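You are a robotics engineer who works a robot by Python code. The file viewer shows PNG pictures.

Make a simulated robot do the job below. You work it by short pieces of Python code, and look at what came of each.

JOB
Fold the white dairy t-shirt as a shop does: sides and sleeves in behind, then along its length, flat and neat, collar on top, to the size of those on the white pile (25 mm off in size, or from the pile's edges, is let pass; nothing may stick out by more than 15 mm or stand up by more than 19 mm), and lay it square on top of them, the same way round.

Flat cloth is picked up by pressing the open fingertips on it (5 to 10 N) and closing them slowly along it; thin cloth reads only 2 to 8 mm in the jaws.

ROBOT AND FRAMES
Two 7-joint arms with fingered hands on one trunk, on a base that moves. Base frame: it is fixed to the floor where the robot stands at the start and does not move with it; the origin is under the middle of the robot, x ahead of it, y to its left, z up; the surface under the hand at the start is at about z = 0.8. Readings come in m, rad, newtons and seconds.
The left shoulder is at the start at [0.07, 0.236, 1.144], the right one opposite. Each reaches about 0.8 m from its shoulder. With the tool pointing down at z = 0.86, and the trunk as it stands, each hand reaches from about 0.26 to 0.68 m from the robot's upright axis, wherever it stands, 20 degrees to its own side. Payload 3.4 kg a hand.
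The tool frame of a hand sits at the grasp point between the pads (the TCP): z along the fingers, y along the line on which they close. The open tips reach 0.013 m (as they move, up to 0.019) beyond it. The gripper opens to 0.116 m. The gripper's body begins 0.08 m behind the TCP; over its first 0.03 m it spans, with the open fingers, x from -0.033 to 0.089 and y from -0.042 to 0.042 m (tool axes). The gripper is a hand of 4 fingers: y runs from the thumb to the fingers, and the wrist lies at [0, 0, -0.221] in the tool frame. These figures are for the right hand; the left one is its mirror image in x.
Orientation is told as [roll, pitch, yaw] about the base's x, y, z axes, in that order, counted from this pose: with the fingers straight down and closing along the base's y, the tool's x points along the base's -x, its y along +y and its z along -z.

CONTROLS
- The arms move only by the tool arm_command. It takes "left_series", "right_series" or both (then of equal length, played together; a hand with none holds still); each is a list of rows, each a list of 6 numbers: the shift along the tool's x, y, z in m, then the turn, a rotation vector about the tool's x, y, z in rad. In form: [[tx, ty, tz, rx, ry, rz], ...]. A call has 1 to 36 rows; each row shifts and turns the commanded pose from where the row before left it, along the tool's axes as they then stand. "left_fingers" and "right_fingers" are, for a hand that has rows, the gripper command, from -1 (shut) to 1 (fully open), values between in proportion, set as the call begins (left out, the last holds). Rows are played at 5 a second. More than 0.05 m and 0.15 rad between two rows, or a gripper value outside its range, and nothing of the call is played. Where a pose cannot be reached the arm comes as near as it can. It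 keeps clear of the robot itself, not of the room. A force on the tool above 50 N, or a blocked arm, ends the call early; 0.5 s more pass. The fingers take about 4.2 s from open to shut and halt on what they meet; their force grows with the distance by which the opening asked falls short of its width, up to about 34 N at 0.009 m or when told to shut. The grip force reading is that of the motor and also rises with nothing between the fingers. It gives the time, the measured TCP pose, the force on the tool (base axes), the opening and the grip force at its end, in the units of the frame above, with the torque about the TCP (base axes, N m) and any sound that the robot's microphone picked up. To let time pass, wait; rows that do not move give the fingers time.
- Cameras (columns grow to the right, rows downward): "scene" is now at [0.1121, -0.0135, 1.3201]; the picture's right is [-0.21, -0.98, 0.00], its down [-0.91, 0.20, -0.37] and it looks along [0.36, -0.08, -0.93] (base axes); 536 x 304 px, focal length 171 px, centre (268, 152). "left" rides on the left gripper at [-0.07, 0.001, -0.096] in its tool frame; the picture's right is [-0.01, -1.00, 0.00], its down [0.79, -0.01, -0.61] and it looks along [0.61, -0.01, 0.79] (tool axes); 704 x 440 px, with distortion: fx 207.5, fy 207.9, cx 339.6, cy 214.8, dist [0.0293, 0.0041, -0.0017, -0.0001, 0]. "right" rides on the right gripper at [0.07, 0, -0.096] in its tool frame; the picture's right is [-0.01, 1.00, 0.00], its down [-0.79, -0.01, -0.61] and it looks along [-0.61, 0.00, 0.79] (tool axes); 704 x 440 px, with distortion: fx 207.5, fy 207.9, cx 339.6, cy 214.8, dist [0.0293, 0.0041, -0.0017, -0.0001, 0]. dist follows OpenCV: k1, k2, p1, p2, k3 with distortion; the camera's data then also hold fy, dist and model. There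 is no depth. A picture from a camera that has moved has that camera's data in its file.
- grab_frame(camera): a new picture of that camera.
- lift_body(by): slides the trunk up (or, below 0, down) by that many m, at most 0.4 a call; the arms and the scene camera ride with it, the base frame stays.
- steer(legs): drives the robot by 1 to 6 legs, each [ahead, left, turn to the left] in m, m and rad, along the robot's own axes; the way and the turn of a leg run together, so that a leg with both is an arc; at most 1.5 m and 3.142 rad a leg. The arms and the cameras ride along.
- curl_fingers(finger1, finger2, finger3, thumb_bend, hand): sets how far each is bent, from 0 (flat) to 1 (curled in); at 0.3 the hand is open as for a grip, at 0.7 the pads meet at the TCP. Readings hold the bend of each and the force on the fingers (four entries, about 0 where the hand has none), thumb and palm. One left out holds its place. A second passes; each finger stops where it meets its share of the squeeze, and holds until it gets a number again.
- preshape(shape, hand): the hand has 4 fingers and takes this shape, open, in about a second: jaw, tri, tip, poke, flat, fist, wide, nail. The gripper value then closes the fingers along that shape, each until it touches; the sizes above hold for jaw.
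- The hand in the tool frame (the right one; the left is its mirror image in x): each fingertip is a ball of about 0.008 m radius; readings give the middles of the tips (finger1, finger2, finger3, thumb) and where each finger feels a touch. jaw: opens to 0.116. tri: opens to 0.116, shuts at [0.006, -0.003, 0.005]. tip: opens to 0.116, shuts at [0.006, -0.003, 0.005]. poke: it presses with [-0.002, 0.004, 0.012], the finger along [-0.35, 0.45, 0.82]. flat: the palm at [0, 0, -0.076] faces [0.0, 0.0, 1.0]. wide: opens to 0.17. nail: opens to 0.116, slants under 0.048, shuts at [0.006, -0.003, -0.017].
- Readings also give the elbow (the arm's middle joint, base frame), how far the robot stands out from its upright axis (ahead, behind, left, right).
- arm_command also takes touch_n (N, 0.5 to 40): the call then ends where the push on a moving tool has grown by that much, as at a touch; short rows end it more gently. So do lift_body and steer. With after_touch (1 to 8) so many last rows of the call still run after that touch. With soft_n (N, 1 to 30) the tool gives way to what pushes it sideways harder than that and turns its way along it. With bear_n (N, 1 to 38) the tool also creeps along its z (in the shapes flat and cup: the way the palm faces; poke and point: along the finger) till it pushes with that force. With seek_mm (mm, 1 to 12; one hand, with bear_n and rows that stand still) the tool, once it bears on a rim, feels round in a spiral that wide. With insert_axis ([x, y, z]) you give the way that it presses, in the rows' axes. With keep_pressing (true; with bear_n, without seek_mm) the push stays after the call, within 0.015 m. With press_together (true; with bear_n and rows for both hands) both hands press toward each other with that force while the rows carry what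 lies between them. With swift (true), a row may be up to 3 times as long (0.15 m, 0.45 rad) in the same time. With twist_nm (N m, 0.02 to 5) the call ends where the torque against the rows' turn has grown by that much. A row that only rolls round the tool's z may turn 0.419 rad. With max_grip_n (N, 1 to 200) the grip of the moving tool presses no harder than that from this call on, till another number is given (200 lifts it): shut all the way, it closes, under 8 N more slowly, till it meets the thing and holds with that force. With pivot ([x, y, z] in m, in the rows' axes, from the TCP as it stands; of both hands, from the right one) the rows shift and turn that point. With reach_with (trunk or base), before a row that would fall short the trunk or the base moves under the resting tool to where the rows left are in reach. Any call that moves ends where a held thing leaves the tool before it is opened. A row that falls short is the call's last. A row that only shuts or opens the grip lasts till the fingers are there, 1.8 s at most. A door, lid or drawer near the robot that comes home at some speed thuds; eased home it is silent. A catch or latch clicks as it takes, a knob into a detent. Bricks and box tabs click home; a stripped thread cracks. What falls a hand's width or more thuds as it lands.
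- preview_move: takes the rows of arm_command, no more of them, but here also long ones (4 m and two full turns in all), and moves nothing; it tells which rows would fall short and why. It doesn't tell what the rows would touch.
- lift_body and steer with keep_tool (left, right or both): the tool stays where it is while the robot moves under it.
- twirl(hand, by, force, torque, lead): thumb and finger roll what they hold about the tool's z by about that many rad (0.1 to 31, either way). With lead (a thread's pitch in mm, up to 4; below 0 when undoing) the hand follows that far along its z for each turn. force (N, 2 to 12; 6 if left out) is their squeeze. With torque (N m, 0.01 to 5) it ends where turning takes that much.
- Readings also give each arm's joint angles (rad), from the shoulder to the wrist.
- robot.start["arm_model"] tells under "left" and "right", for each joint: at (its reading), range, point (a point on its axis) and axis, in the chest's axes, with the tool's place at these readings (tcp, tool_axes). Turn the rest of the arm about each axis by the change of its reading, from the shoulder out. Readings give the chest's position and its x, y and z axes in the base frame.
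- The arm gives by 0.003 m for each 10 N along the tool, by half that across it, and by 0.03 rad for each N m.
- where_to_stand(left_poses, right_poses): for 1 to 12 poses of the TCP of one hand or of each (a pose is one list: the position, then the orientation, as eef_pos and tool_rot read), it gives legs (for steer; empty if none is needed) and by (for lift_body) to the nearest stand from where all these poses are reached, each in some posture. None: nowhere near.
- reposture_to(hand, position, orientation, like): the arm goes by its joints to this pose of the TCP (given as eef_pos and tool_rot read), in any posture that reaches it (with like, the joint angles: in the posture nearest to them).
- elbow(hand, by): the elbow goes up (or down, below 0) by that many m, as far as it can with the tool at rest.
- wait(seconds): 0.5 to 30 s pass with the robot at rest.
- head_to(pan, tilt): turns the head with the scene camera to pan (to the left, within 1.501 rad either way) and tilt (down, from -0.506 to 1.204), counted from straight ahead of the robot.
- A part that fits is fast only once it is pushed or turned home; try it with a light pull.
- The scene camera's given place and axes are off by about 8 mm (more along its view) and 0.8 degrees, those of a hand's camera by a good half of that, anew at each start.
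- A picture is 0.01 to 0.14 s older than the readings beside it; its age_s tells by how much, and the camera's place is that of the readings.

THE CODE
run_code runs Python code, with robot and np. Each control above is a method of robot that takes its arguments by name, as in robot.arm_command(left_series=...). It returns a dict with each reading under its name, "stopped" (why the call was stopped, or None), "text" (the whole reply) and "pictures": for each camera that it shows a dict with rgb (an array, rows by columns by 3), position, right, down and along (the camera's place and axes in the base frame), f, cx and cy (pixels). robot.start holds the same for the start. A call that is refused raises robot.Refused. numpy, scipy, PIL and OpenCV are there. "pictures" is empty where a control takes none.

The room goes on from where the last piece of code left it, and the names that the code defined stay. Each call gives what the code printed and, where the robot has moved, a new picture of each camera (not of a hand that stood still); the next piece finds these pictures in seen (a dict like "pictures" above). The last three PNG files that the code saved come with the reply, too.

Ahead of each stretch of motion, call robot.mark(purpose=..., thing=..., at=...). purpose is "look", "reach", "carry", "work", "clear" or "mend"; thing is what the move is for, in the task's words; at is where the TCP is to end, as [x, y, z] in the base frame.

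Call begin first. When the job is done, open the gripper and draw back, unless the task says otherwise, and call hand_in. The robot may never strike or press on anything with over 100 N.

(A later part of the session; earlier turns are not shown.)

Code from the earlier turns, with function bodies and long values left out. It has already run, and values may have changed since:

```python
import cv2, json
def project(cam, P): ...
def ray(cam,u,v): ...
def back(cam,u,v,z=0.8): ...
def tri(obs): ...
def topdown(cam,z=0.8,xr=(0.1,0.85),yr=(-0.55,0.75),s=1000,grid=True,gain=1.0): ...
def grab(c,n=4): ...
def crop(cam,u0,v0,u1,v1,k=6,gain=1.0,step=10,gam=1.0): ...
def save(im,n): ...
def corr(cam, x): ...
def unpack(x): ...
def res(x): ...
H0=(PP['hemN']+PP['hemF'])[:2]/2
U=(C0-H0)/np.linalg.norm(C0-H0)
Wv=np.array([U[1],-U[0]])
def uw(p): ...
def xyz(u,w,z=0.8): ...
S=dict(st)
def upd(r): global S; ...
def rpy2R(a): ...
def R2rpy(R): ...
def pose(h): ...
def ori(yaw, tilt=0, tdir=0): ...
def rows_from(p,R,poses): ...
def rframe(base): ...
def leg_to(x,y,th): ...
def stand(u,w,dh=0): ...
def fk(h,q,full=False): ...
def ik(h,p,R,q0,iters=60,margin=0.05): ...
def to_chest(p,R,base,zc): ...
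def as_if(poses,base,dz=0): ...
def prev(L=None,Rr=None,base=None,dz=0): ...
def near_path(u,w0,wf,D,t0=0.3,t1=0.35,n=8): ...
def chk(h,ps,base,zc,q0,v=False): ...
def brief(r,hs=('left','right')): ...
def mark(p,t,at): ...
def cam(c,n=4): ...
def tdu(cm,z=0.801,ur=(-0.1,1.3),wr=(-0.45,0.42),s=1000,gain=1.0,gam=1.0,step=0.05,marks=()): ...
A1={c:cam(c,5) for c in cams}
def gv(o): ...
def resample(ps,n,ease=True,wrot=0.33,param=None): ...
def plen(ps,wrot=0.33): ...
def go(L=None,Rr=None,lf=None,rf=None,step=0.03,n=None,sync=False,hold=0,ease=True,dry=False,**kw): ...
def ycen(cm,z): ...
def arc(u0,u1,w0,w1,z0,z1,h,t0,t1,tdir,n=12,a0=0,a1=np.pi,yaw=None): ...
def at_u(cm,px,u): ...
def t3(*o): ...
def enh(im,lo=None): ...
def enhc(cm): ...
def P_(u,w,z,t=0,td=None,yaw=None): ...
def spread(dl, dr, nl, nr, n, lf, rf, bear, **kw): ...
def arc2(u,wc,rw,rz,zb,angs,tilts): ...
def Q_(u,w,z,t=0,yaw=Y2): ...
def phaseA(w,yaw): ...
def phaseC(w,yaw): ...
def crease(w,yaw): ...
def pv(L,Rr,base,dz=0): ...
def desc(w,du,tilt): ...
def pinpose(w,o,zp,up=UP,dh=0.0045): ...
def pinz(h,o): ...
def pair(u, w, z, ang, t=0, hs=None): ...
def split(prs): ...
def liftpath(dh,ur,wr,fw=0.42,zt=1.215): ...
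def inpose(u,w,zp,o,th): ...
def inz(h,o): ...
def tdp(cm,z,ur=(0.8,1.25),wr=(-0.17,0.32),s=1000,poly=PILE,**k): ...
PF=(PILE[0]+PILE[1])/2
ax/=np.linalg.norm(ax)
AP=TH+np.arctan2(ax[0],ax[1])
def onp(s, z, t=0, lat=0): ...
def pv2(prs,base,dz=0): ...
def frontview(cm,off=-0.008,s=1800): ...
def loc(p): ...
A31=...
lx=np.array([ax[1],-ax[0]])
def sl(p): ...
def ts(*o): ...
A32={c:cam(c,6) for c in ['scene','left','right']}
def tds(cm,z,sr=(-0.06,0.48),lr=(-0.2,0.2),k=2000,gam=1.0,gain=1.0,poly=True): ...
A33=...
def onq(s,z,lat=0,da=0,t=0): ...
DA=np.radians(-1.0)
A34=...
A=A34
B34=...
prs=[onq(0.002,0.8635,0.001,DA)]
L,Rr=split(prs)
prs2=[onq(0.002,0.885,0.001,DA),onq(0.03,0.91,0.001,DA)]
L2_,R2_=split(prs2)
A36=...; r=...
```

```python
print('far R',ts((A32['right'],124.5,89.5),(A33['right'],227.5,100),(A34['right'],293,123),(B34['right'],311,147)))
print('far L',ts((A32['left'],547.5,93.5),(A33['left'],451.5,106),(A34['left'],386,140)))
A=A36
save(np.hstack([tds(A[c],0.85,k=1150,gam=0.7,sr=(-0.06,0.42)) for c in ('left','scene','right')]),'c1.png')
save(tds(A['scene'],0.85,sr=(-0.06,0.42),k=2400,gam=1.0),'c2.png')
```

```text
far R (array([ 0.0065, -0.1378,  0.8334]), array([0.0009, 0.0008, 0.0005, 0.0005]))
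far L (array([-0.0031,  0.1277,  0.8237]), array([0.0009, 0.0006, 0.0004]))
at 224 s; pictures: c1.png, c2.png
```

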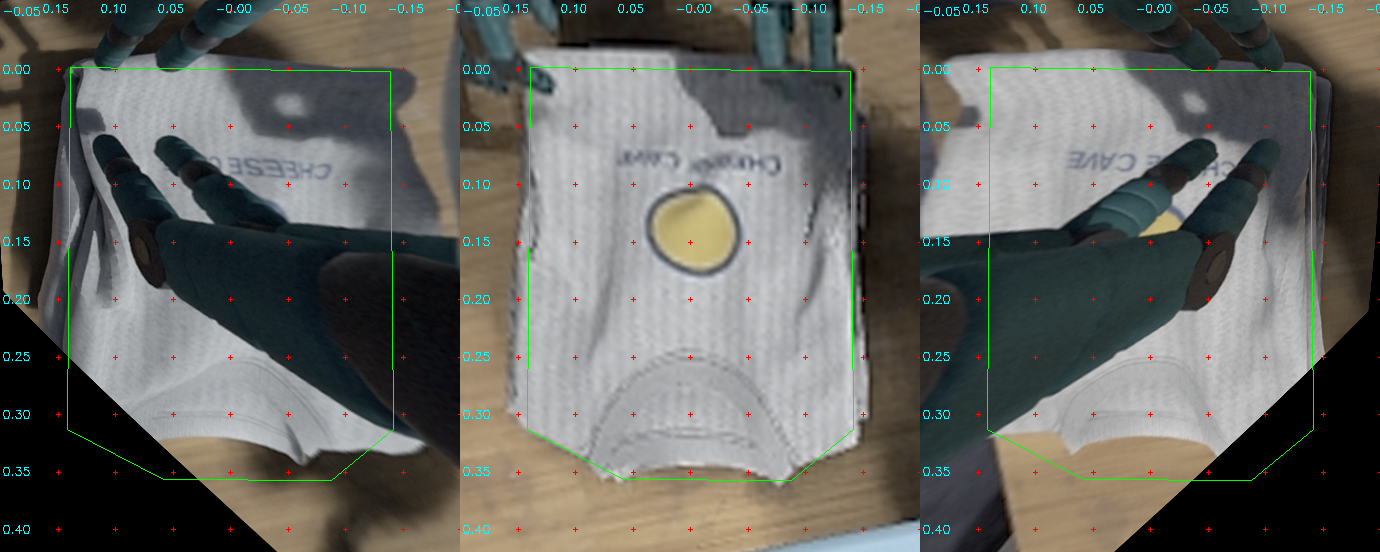

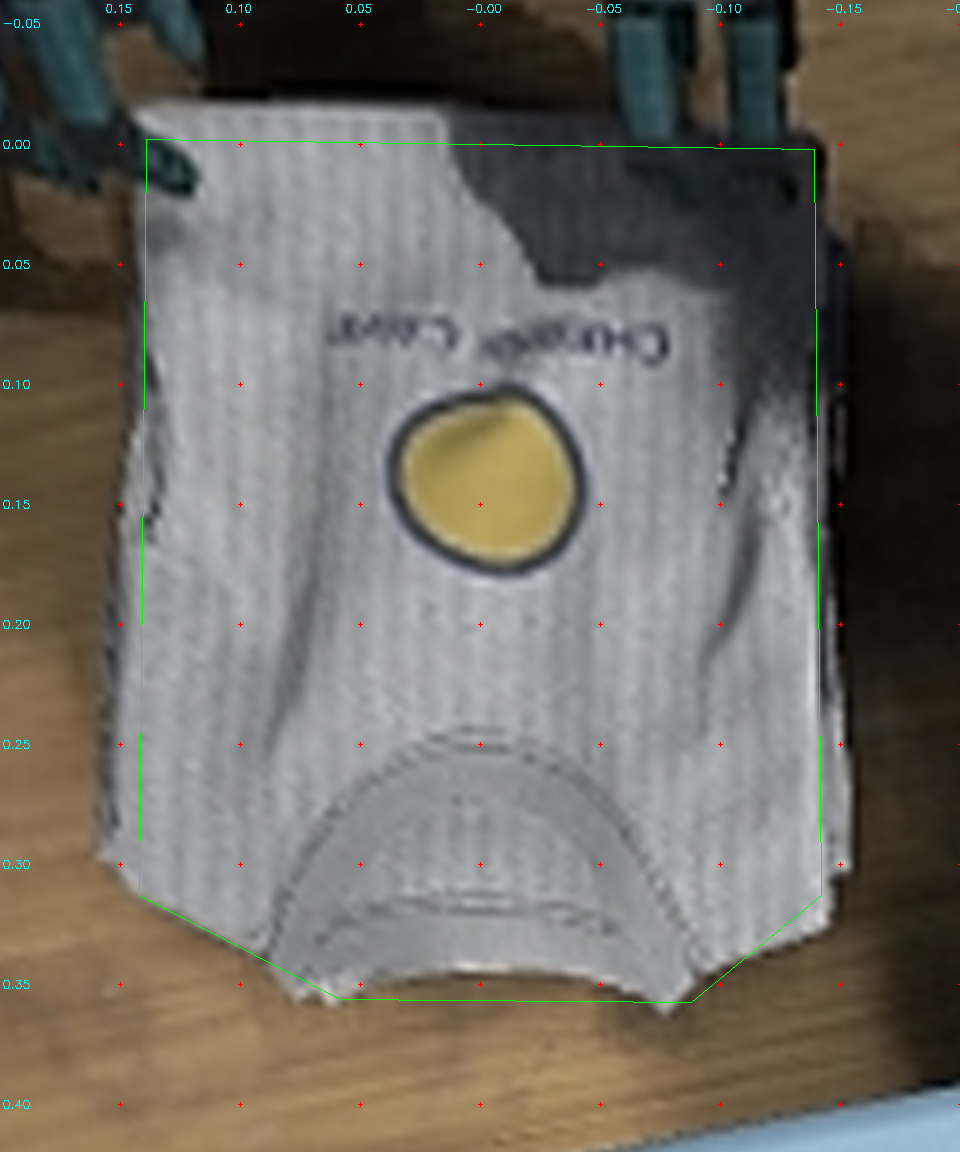

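```python
def pxyz(s,lat,z): c=PF-s*ax+lat*lx; return xyz(c[0],c[1],z)
def side(h,s,lat,z,t,da=0,low=True):
    # hand slanted inward by t; (s,lat,z): middle between the centres of the two lower (outer) fingertips
    sg=1 if h=='left' else -1
    R=ori(AP+da+np.pi/2,t,AP+da-sg*np.pi/2)
    off=R@np.array([-sg*0.019,0,0.005]) if low else 0
    return pxyz(s,lat,z)-off,R
T=np.radians(50)
for h,sg in (('left',1),('right',-1)):
    p,R=side(h,0.23,sg*0.21,0.868,T); print(h,sl(p),'tip',sl(p+R@[-sg*0.019,0,0.005]),'cam',sl(p+R@[-sg*0.07,0,-0.096]),'wrist',sl(p+R@[0,0,-0.221]))
L=[side('left',0.12,0.185,0.915,T*0.5),side('left',0.23,0.205,0.868,T)]
Rr=[side('right',0.12,-0.18,0.915,T*0.5),side('right',0.23,-0.195,0.868,T)]
r=go(L,Rr,step=0.025,sync=True,dry=True)
r2=go(L+[side('left',0.23,0.16,0.85,T),side('left',0.23,0.09,0.85,T)],Rr+[side('right',0.23,-0.15,0.85,T),side('right',0.23,-0.10,0.85,T)],step=0.025,sync=True,dry=True)
print(S['left_fingertips'])
```

```text
left [0.23   0.2016 0.8858] tip [0.23  0.21  0.868] cam [0.23   0.3202 0.8939] wrist [0.23   0.3709 1.0278]
right [ 0.23   -0.2016  0.8858] tip [ 0.23  -0.21   0.868] cam [ 0.23   -0.3202  0.8939] wrist [ 0.23   -0.3709  1.0278]
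12 every row is in reach
17 every row is in reach
[[-0.0191, 0.0264, 0.005], [0.0187, 0.0264, 0.0034], [0.019, -0.0257, 0.0048], [-0.0184, -0.0266, 0.0049]]
at 224 s; pictures: scene
```

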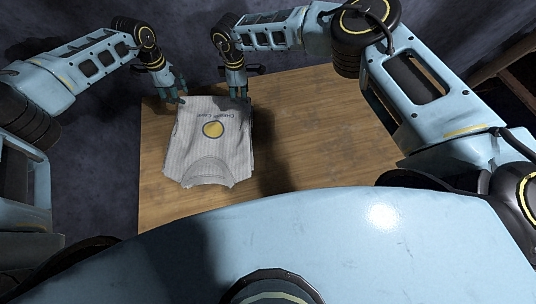

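```python
def en(cm,g=0.5):
    return np.clip(255*(cm['rgb'].astype(float)/255)**g,0,255).astype(np.uint8)
save(cv2.resize(en(A33['right'],0.45),None,fx=2,fy=2),'c1.png')
save(cv2.resize(en(A31['right'],0.45),None,fx=2,fy=2),'c2.png')
save(np.vstack([cv2.resize(en(A31['scene'],0.5),None,fx=2,fy=2),cv2.resize(en(A1['scene'],0.5),None,fx=2,fy=2)]),'c3.png')
# plane sweep for a wall u=const seen left of the table
def patch(cm,P):
    uv=np.nan_to_num(project(cm,P),nan=-10).astype(np.float32)
    g=cv2.cvtColor(np.clip(cm['rgb'],0,255).astype(np.uint8),cv2.COLOR_RGB2GRAY).astype(np.float32)
    return cv2.remap(g,uv[...,0]-0.5,uv[...,1]-0.5,cv2.INTER_LINEAR)
ref=A31['scene']; oth=A33['scene']
for (u0_,v0_,u1_,v1_) in [(40,110,120,190),(10,100,70,160)]:
    UU,VV=np.meshgrid(np.arange(u0_,u1_)+.5,np.arange(v0_,v1_)+.5)
    D=np.array([[ray(ref,a,b) for a,b in zip(ra,rb)] for ra,rb in zip(UU,VV)])
    g0=cv2.cvtColor(np.clip(ref['rgb'],0,255).astype(np.uint8),cv2.COLOR_RGB2GRAY).astype(np.float32)[v0_:v1_,u0_:u1_]
    hp=lambda g: cv2.GaussianBlur(g,(0,0),1)-cv2.GaussianBlur(g,(0,0),6)
    res=[]
    U3=np.array([U[0],U[1],0])
    for uu in np.arange(1.4,2.6,0.02):
        t=(uu-uw(ref['position'])[0])/(D@U3); P=ref['position']+t[...,None]*D
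        res.append((np.corrcoef(hp(g0).ravel(),hp(patch(oth,P)).ravel())[0,1],'u',round(uu,2)))
    t=-ref['position'][2]/D[...,2]; res.append((np.corrcoef(hp(g0).ravel(),hp(patch(oth,ref['position']+t[...,None]*D)).ravel())[0,1],'floor',0))
    print(sorted(res,reverse=True)[:4],res[-1])
```

```text
[(np.float64(0.2967213339655253), 'u', np.float64(1.52)), (np.float64(0.2926951419052365), 'u', np.float64(1.5)), (np.float64(0.16695654272648427), 'u', np.float64(1.54)), (np.float64(0.12965619347095028), 'u', np.float64(1.88))] (np.float64(0.006280318835504245), 'floor', 0)
[(np.float64(0.30421534414383855), 'u', np.float64(1.5)), (np.float64(0.22856507699447107), 'u', np.float64(1.52)), (np.float64(0.1943006740963687), 'u', np.float64(2.14)), (np.float64(0.18775801404231754), 'u', np.float64(2.12))] (np.float64(0.16832800078891466), 'floor', 0)
at 224 s; pictures: c1.png, c2.png, c3.png
```

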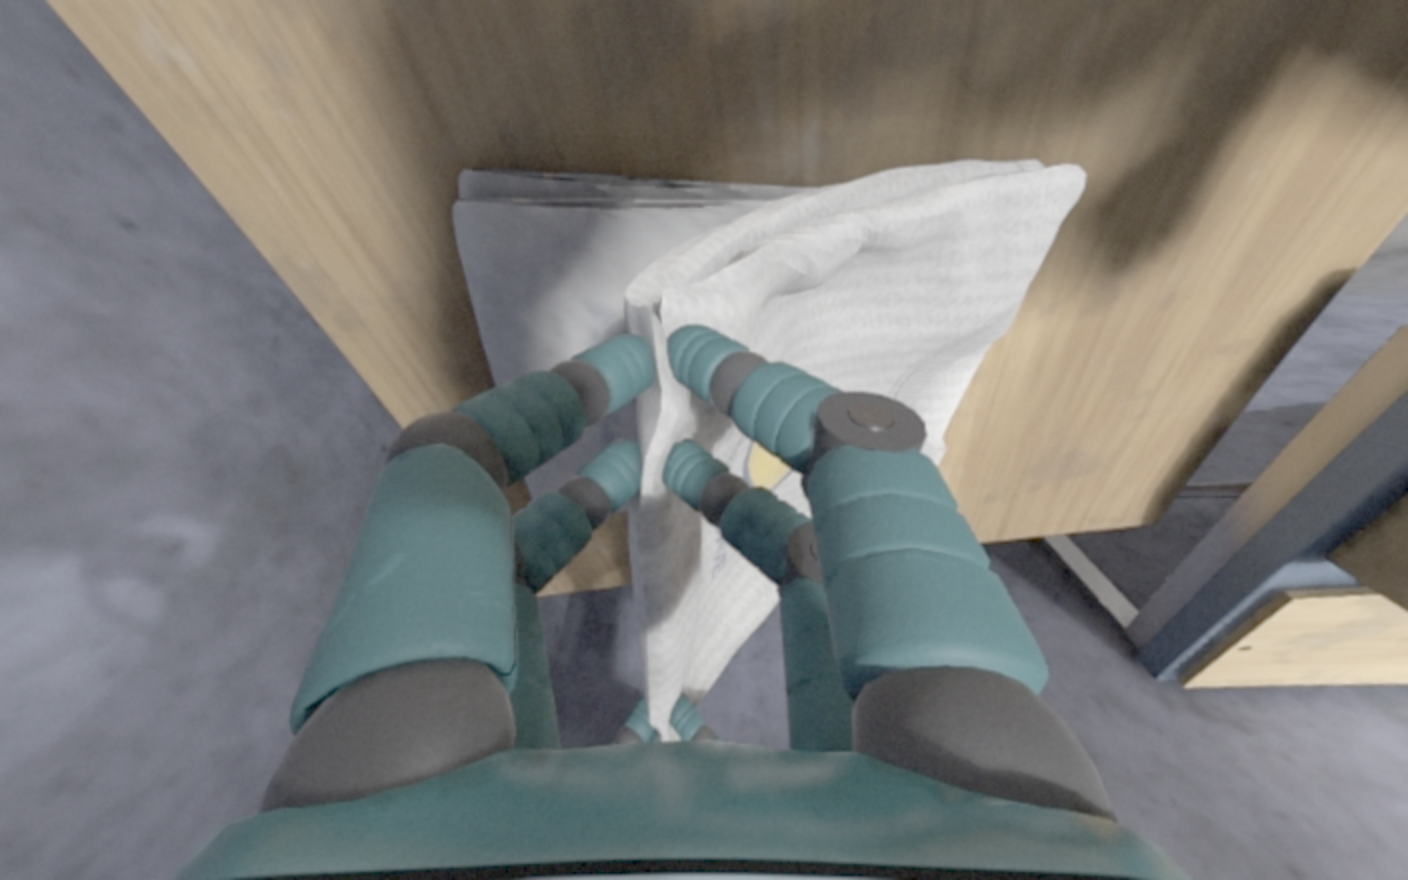

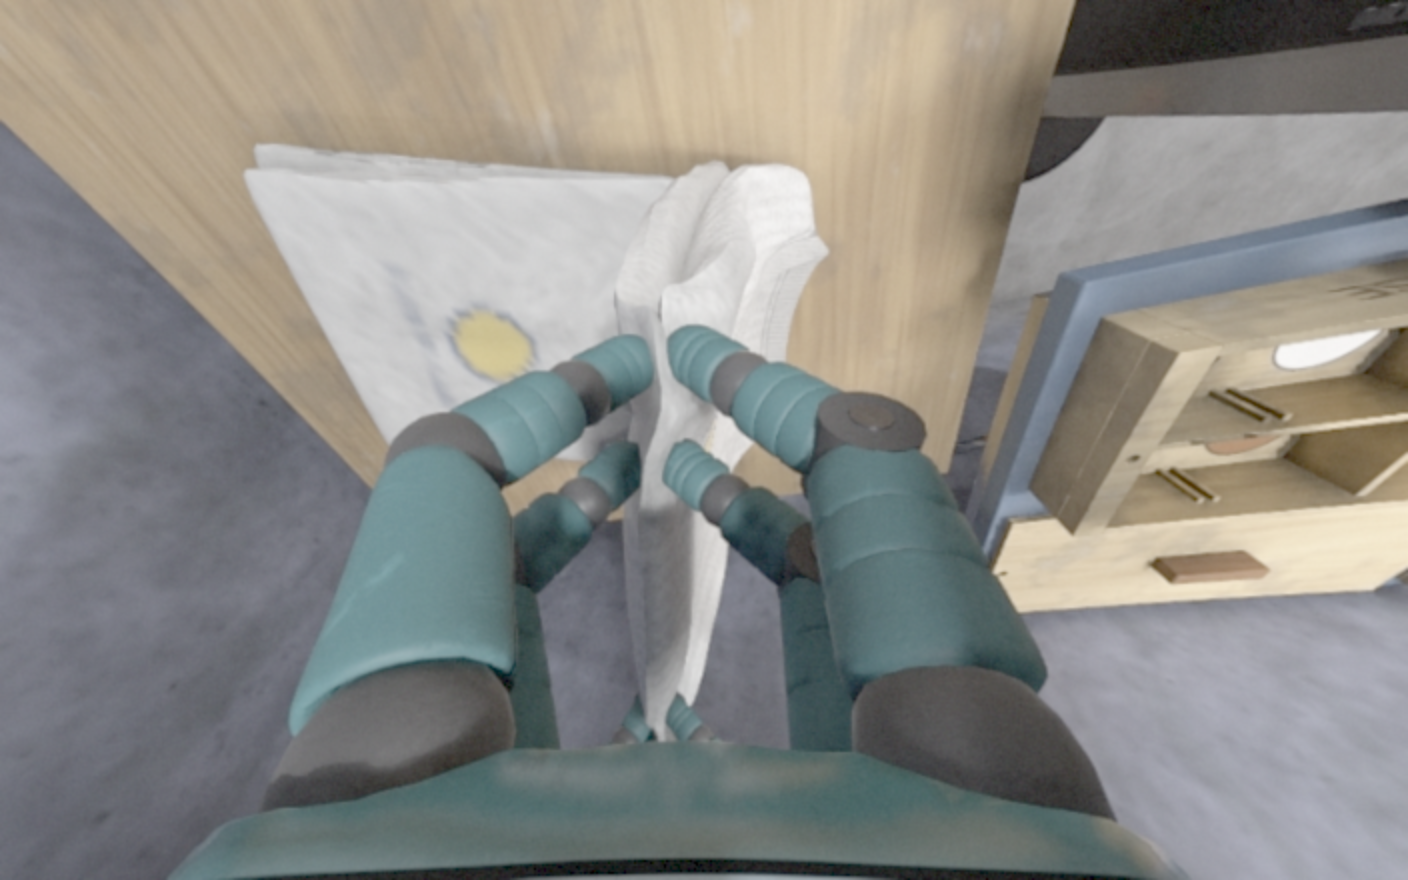

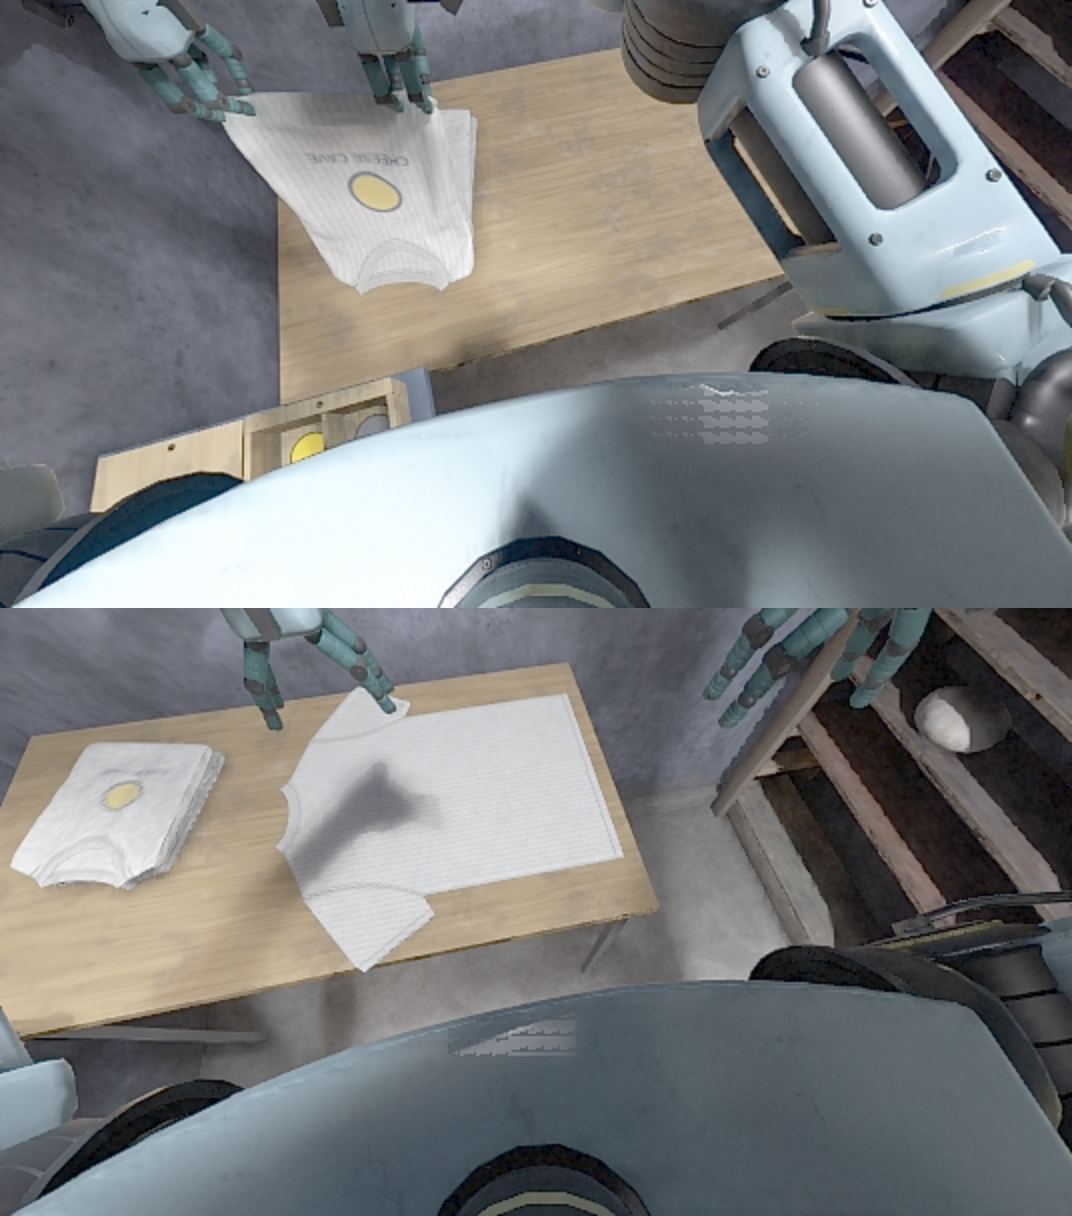

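```python
L=[side('left',0.12,0.18,0.915,T*0.5),side('left',0.235,0.198,0.866,T)]
Rr=[side('right',0.12,-0.175,0.915,T*0.5),side('right',0.235,-0.19,0.866,T)]
mark('reach','white dairy t-shirt',L[-1][0])
r=go(L,Rr,lf=gv(0.07),rf=gv(0.07),step=0.022,sync=True)
print(uw(S['left_elbow']),S['left_elbow'],uw(S['right_elbow']),S['right_elbow'])
A37={c:cam(c,6) for c in ['scene','left','right']}
save(cv2.resize(en(A37['left'],0.7)[::-1,::-1],None,fx=2,fy=2,interpolation=cv2.INTER_CUBIC),'c1.png')
save(cv2.resize(en(A37['right'],0.7)[::-1,::-1],None,fx=2,fy=2,interpolation=cv2.INTER_CUBIC),'c2.png')
save(tds(A37['scene'],0.85,sr=(-0.06,0.42),lr=(-0.25,0.25),k=2200,gam=1.0),'c3.png')
```

```text
t 228.5 stopped None base [0.0893, 0.3863, 0.097] [ 0.893  -0.3642] chest z 1.229
left uw [1.2115 0.0457] z 0.8831 rot [-0.007, 0.874, 1.487] F [2.7, 0.8, -0.8] open 0.0699 grip 0.0 ff [0.0, 0.1, 0.0, 0.0, 0.0, 0.0]
right uw [ 0.8478 -0.0284] z 0.8832 rot [0.004, -0.867, 1.487] F [-1.4, -0.1, 1.1] open 0.0693 grip 0.1 ff [0.0, 0.0, 0.1, 0.0, 0.0, 0.1]
["left joints allow a turn about the tool's z of: [2.618, -3.491]", "right joints allow a turn about the tool's z of: [1.745, -5.411]", 'stops so far: 1']
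[ 1.3792 -0.1895] [0.204, 0.89, 1.176] [ 0.4322 -0.1476] [0.36, -0.045, 1.182]
at 228 s; pictures: scene, right, left, c1.png, c2.png, c3.png
```

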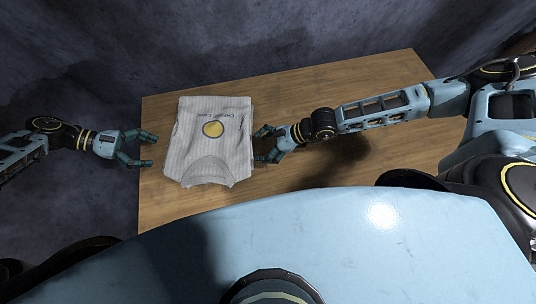

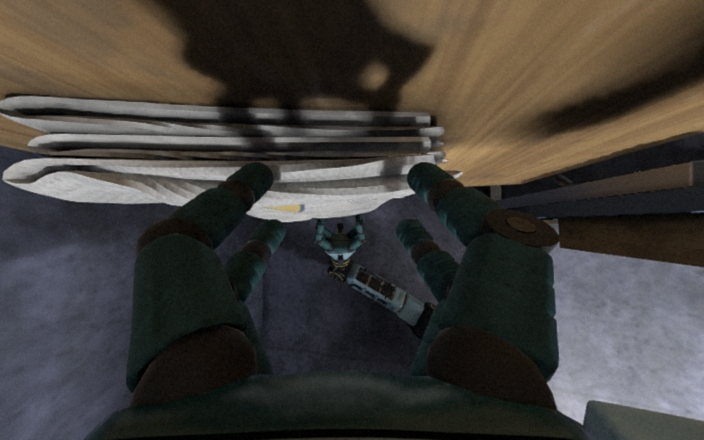

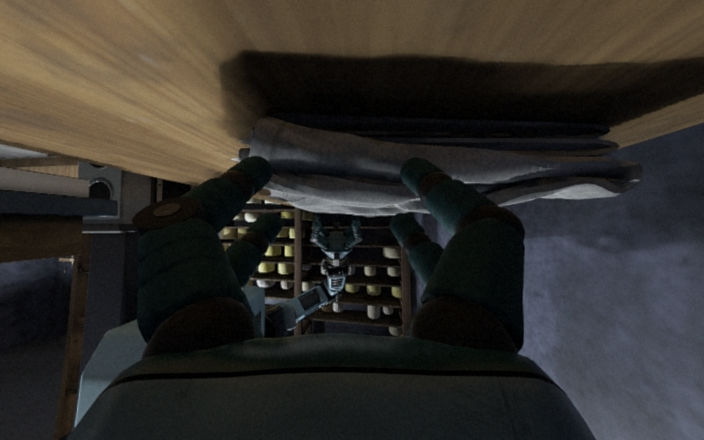

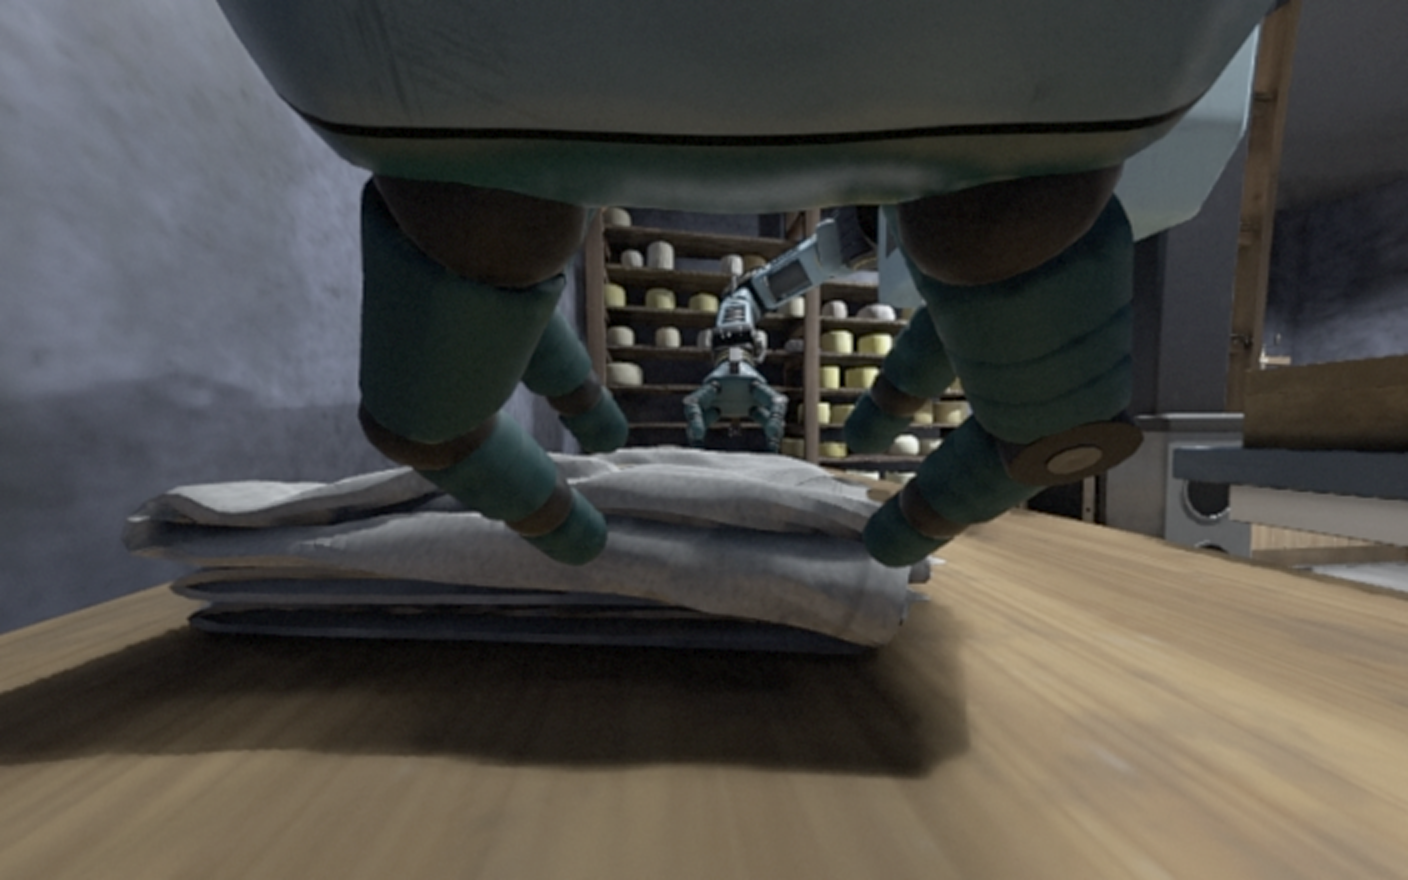

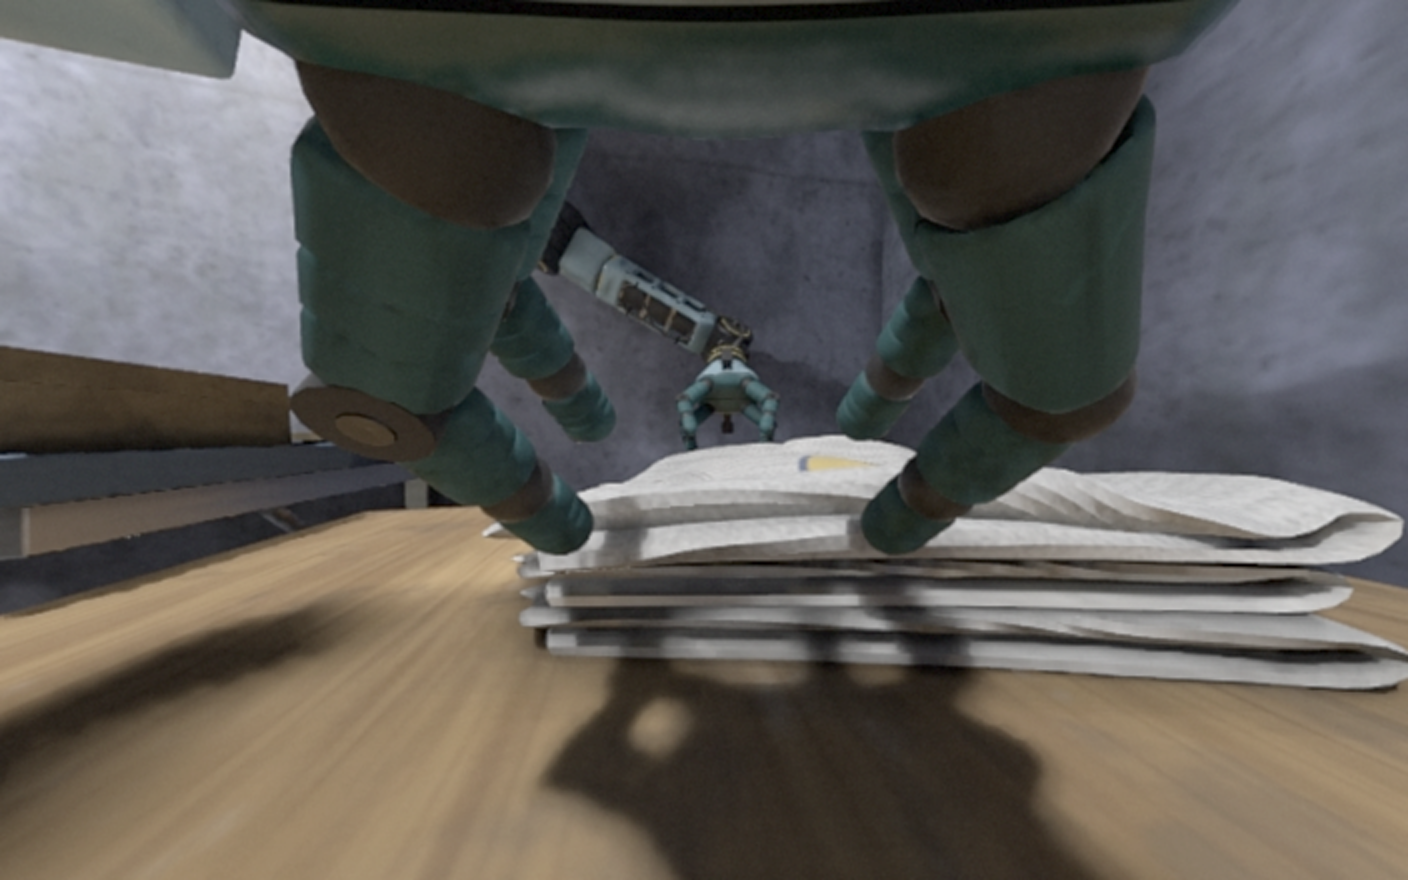

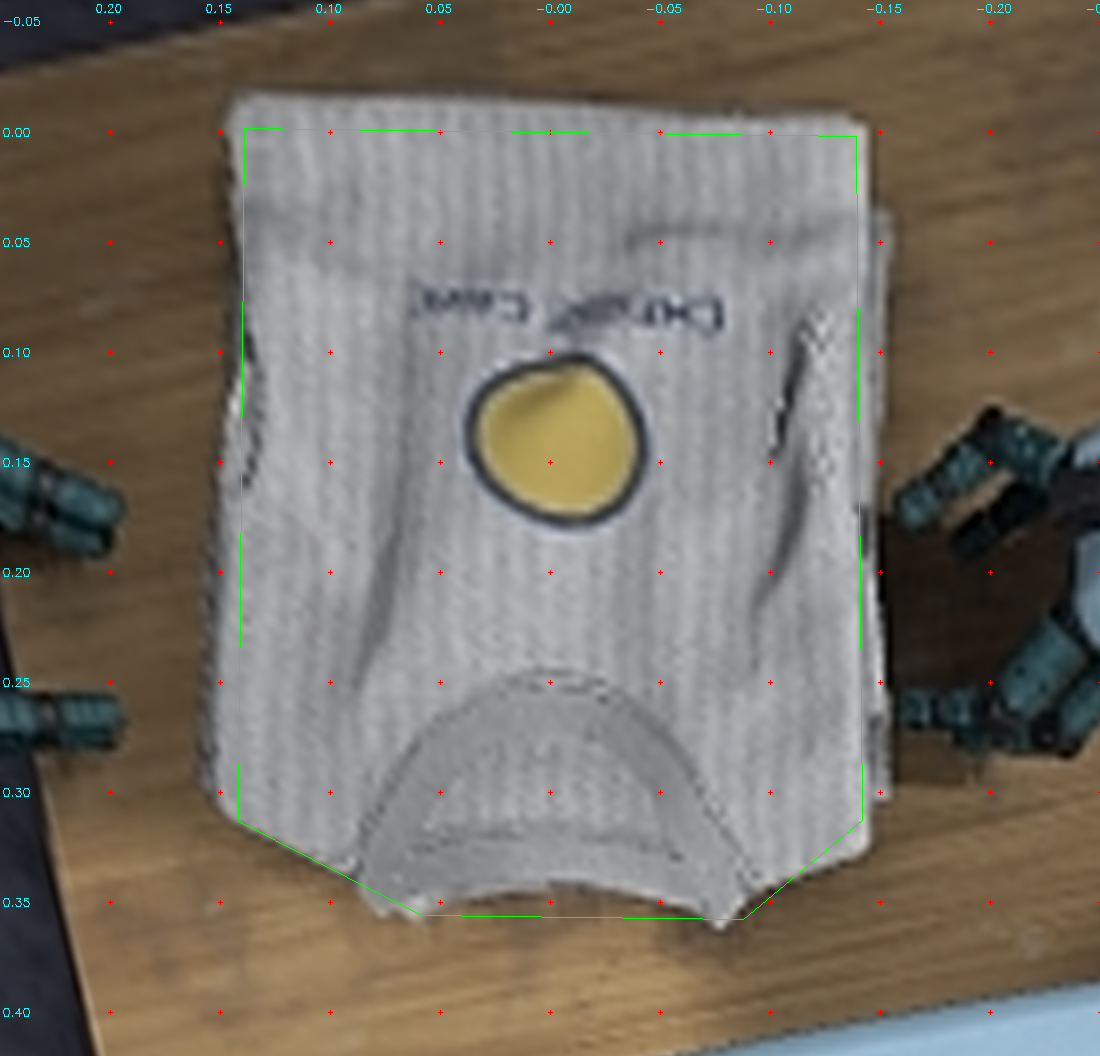

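```python
def sv(cm,lat,sr=(-0.04,0.40),zr=(0.79,0.91),k=3200,gam=0.7,gain=1.0,marks=()):
    ss=np.arange(sr[0],sr[1],1/k); zs=np.arange(zr[1],zr[0],-1/k); SS,ZZ=np.meshgrid(ss,zs)
    UU=PF[0]-SS*ax[0]+lat*lx[0]; WW=PF[1]-SS*ax[1]+lat*lx[1]
    P=np.stack([H0[0]+UU*U[0]+WW*Wv[0],H0[1]+UU*U[1]+WW*Wv[1],ZZ],-1)
    uv=np.nan_to_num(project(cm,P),nan=-10).astype(np.float32)
    out=cv2.remap(cm['rgb'],uv[...,0]-0.5,uv[...,1]-0.5,cv2.INTER_CUBIC)
    out=np.clip(255*(out.astype(float)*gain/255)**gam,0,255).astype(np.uint8).copy()
    for z in np.arange(np.ceil(zr[0]/0.01)*0.01,zr[1],0.01):
        r_=int(round((zr[1]-z)*k)); cv2.putText(out,'%.2f'%z,(2,r_+4),cv2.FONT_HERSHEY_SIMPLEX,0.4,(0,255,255),1)
        for s_ in np.arange(np.ceil(sr[0]/0.025)*0.025,sr[1],0.025): cv2.drawMarker(out,(int(round((s_-sr[0])*k)),r_),(255,0,0),cv2.MARKER_CROSS,4,1)
    for s_ in np.arange(np.ceil(sr[0]/0.05)*0.05,sr[1],0.05): cv2.putText(out,'%.2f'%s_,(int((s_-sr[0])*k)-15,12),cv2.FONT_HERSHEY_SIMPLEX,0.4,(0,255,255),1)
    return out
print(sl(A37['left']['position']),sl(A37['right']['position']))
save(np.vstack([sv(A37['left'],0.137,gam=0.55),sv(A37['right'],-0.14)]),'c1.png')
save(np.vstack([sv(A37['left'],0.0,gam=0.55),sv(A37['right'],0.0)]),'c2.png')
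save(crop(A37['left'],225,100,425,230,k=7,gam=0.5)[::-1,::-1].copy(),'c3.png')
```

```text
[0.2353 0.306  0.8916] [ 0.2337 -0.2968  0.8912]
at 228 s; pictures: c1.png, c2.png, c3.png
```

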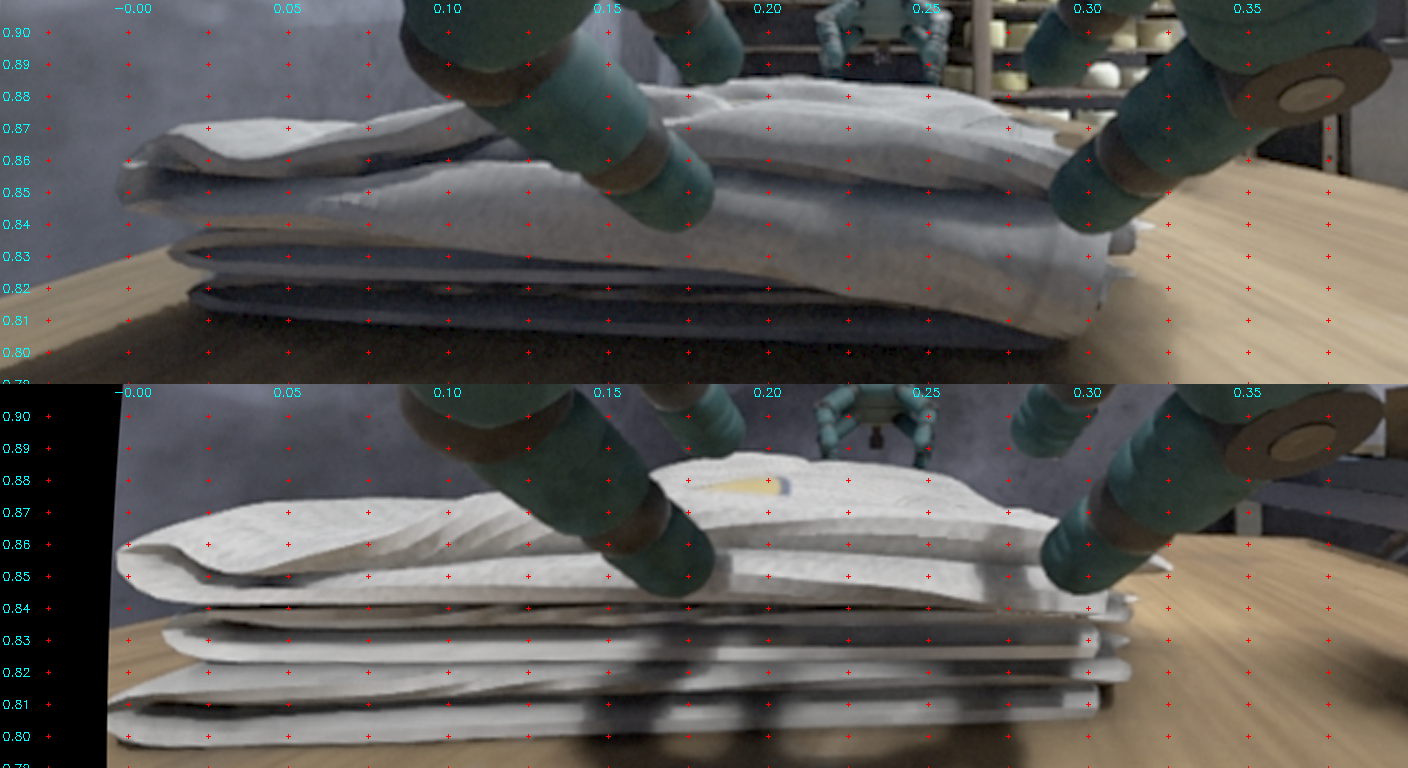

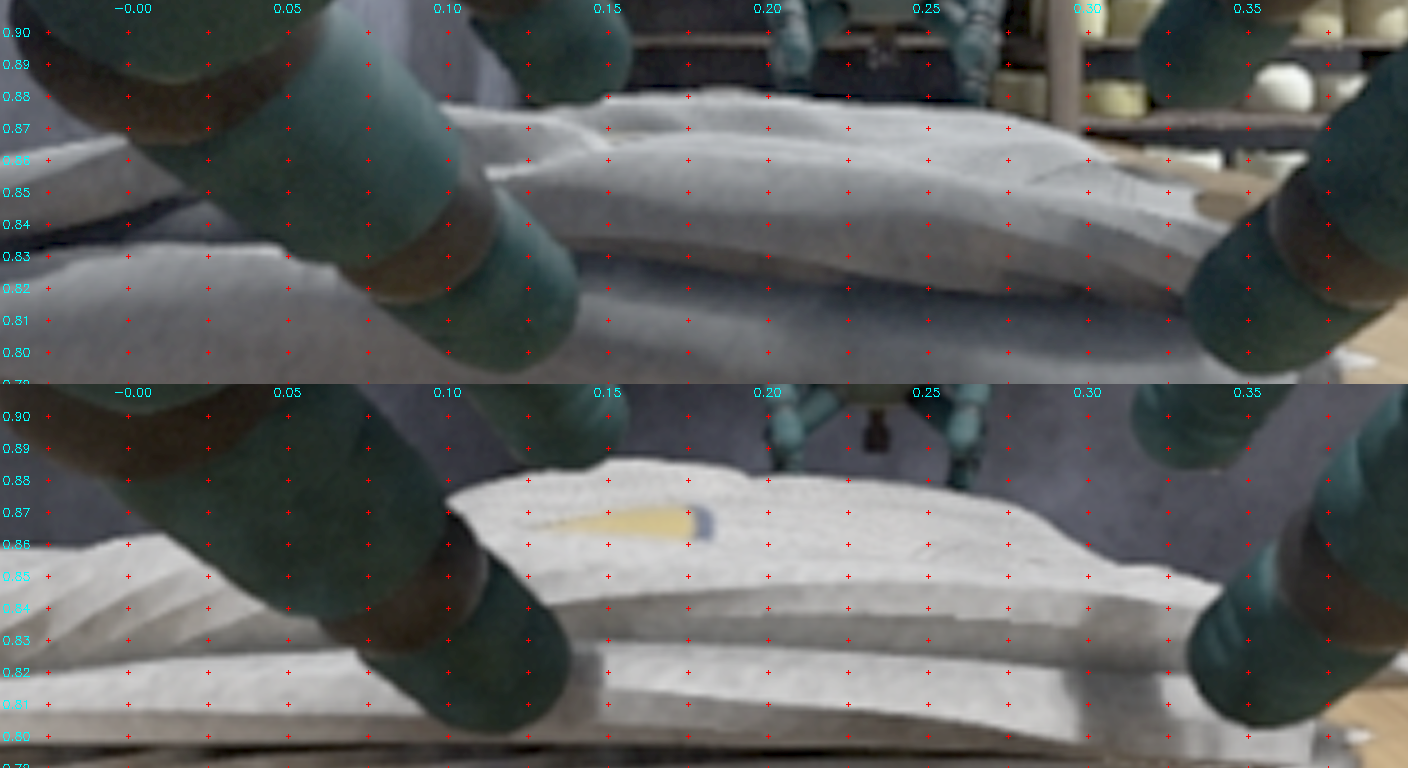

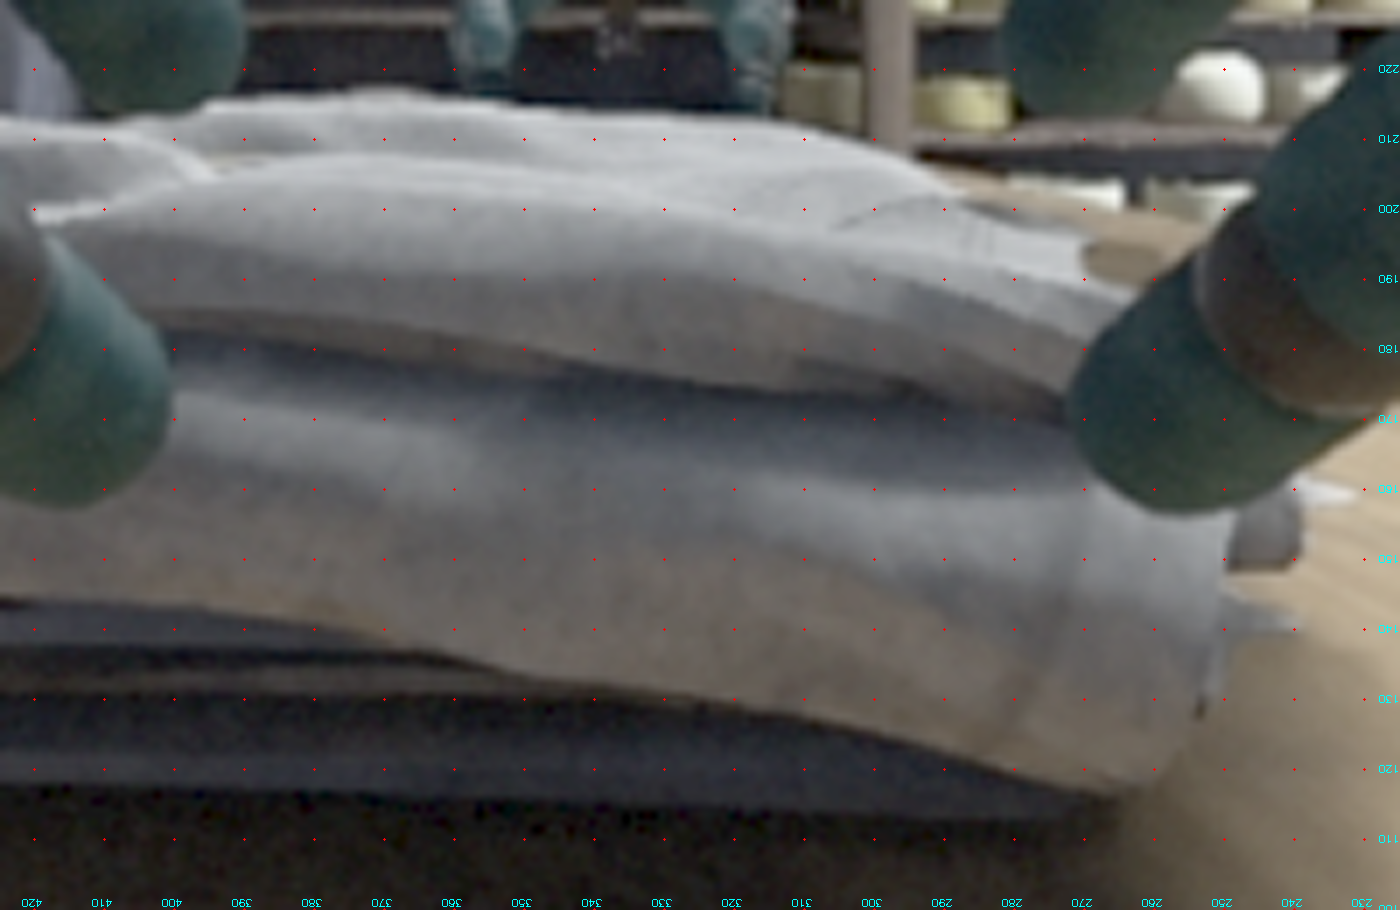

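```python
T2=np.radians(62)
L=[side('left',0.238,0.168,0.864,T2),side('left',0.238,0.150,0.8525,T2)]
p,R=L[-1]; print('cam',sl(p+R@[-0.07,0,-0.096]),'body',sl(p+R@[-0.1,0,-0.085]),'wrist',uw(p+R@[0,0,-0.221]))
r=go(L,None,n=7,dry=True)
if 'every row' in r['text']:
    mark('reach','white dairy t-shirt',L[-1][0])
    r=go(L,None,n=7,hold=2)
    print(uw(S['left_elbow']),S['left_elbow'],S.get('left_mean force'))
    A38={c:cam(c,5) for c in ['scene','left']}
    def up(cm,g=0.55,box=(120,60,620,300),k=2.8):
        im=en(cm,g)[box[1]:box[3],box[0]:box[2]][::-1,::-1]; return cv2.resize(np.ascontiguousarray(im),None,fx=k,fy=k,interpolation=cv2.INTER_CUBIC)
    save(up(A38['left']),'c1.png')
    save(tds(A38['scene'],0.86,sr=(-0.04,0.40),lr=(-0.2,0.25),k=2000,gam=1.0),'c2.png')
```

```text
cam [0.238  0.2631 0.8549] body [0.238  0.2675 0.8232] wrist [1.3606 0.0735]
7 every row is in reach
t 231.1 stopped None base [0.0893, 0.3863, 0.097] [ 0.893  -0.3642] chest z 1.229
left uw [1.1701 0.0343] z 0.871 rot [0.004, 1.084, 1.49] F [2.3, 1.8, -0.8] open 0.0699 grip 0.1 ff [0.1, 0.0, 0.0, 0.1, 0.1, 0.0]
["left joints allow a turn about the tool's z of: [2.443, -3.84]", 'stops so far: 1']
[ 1.3676 -0.1768] [0.218, 0.88, 1.152] [2.45, 2.06, -0.84]
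at 231 s; pictures: scene, left, c1.png, c2.png
```

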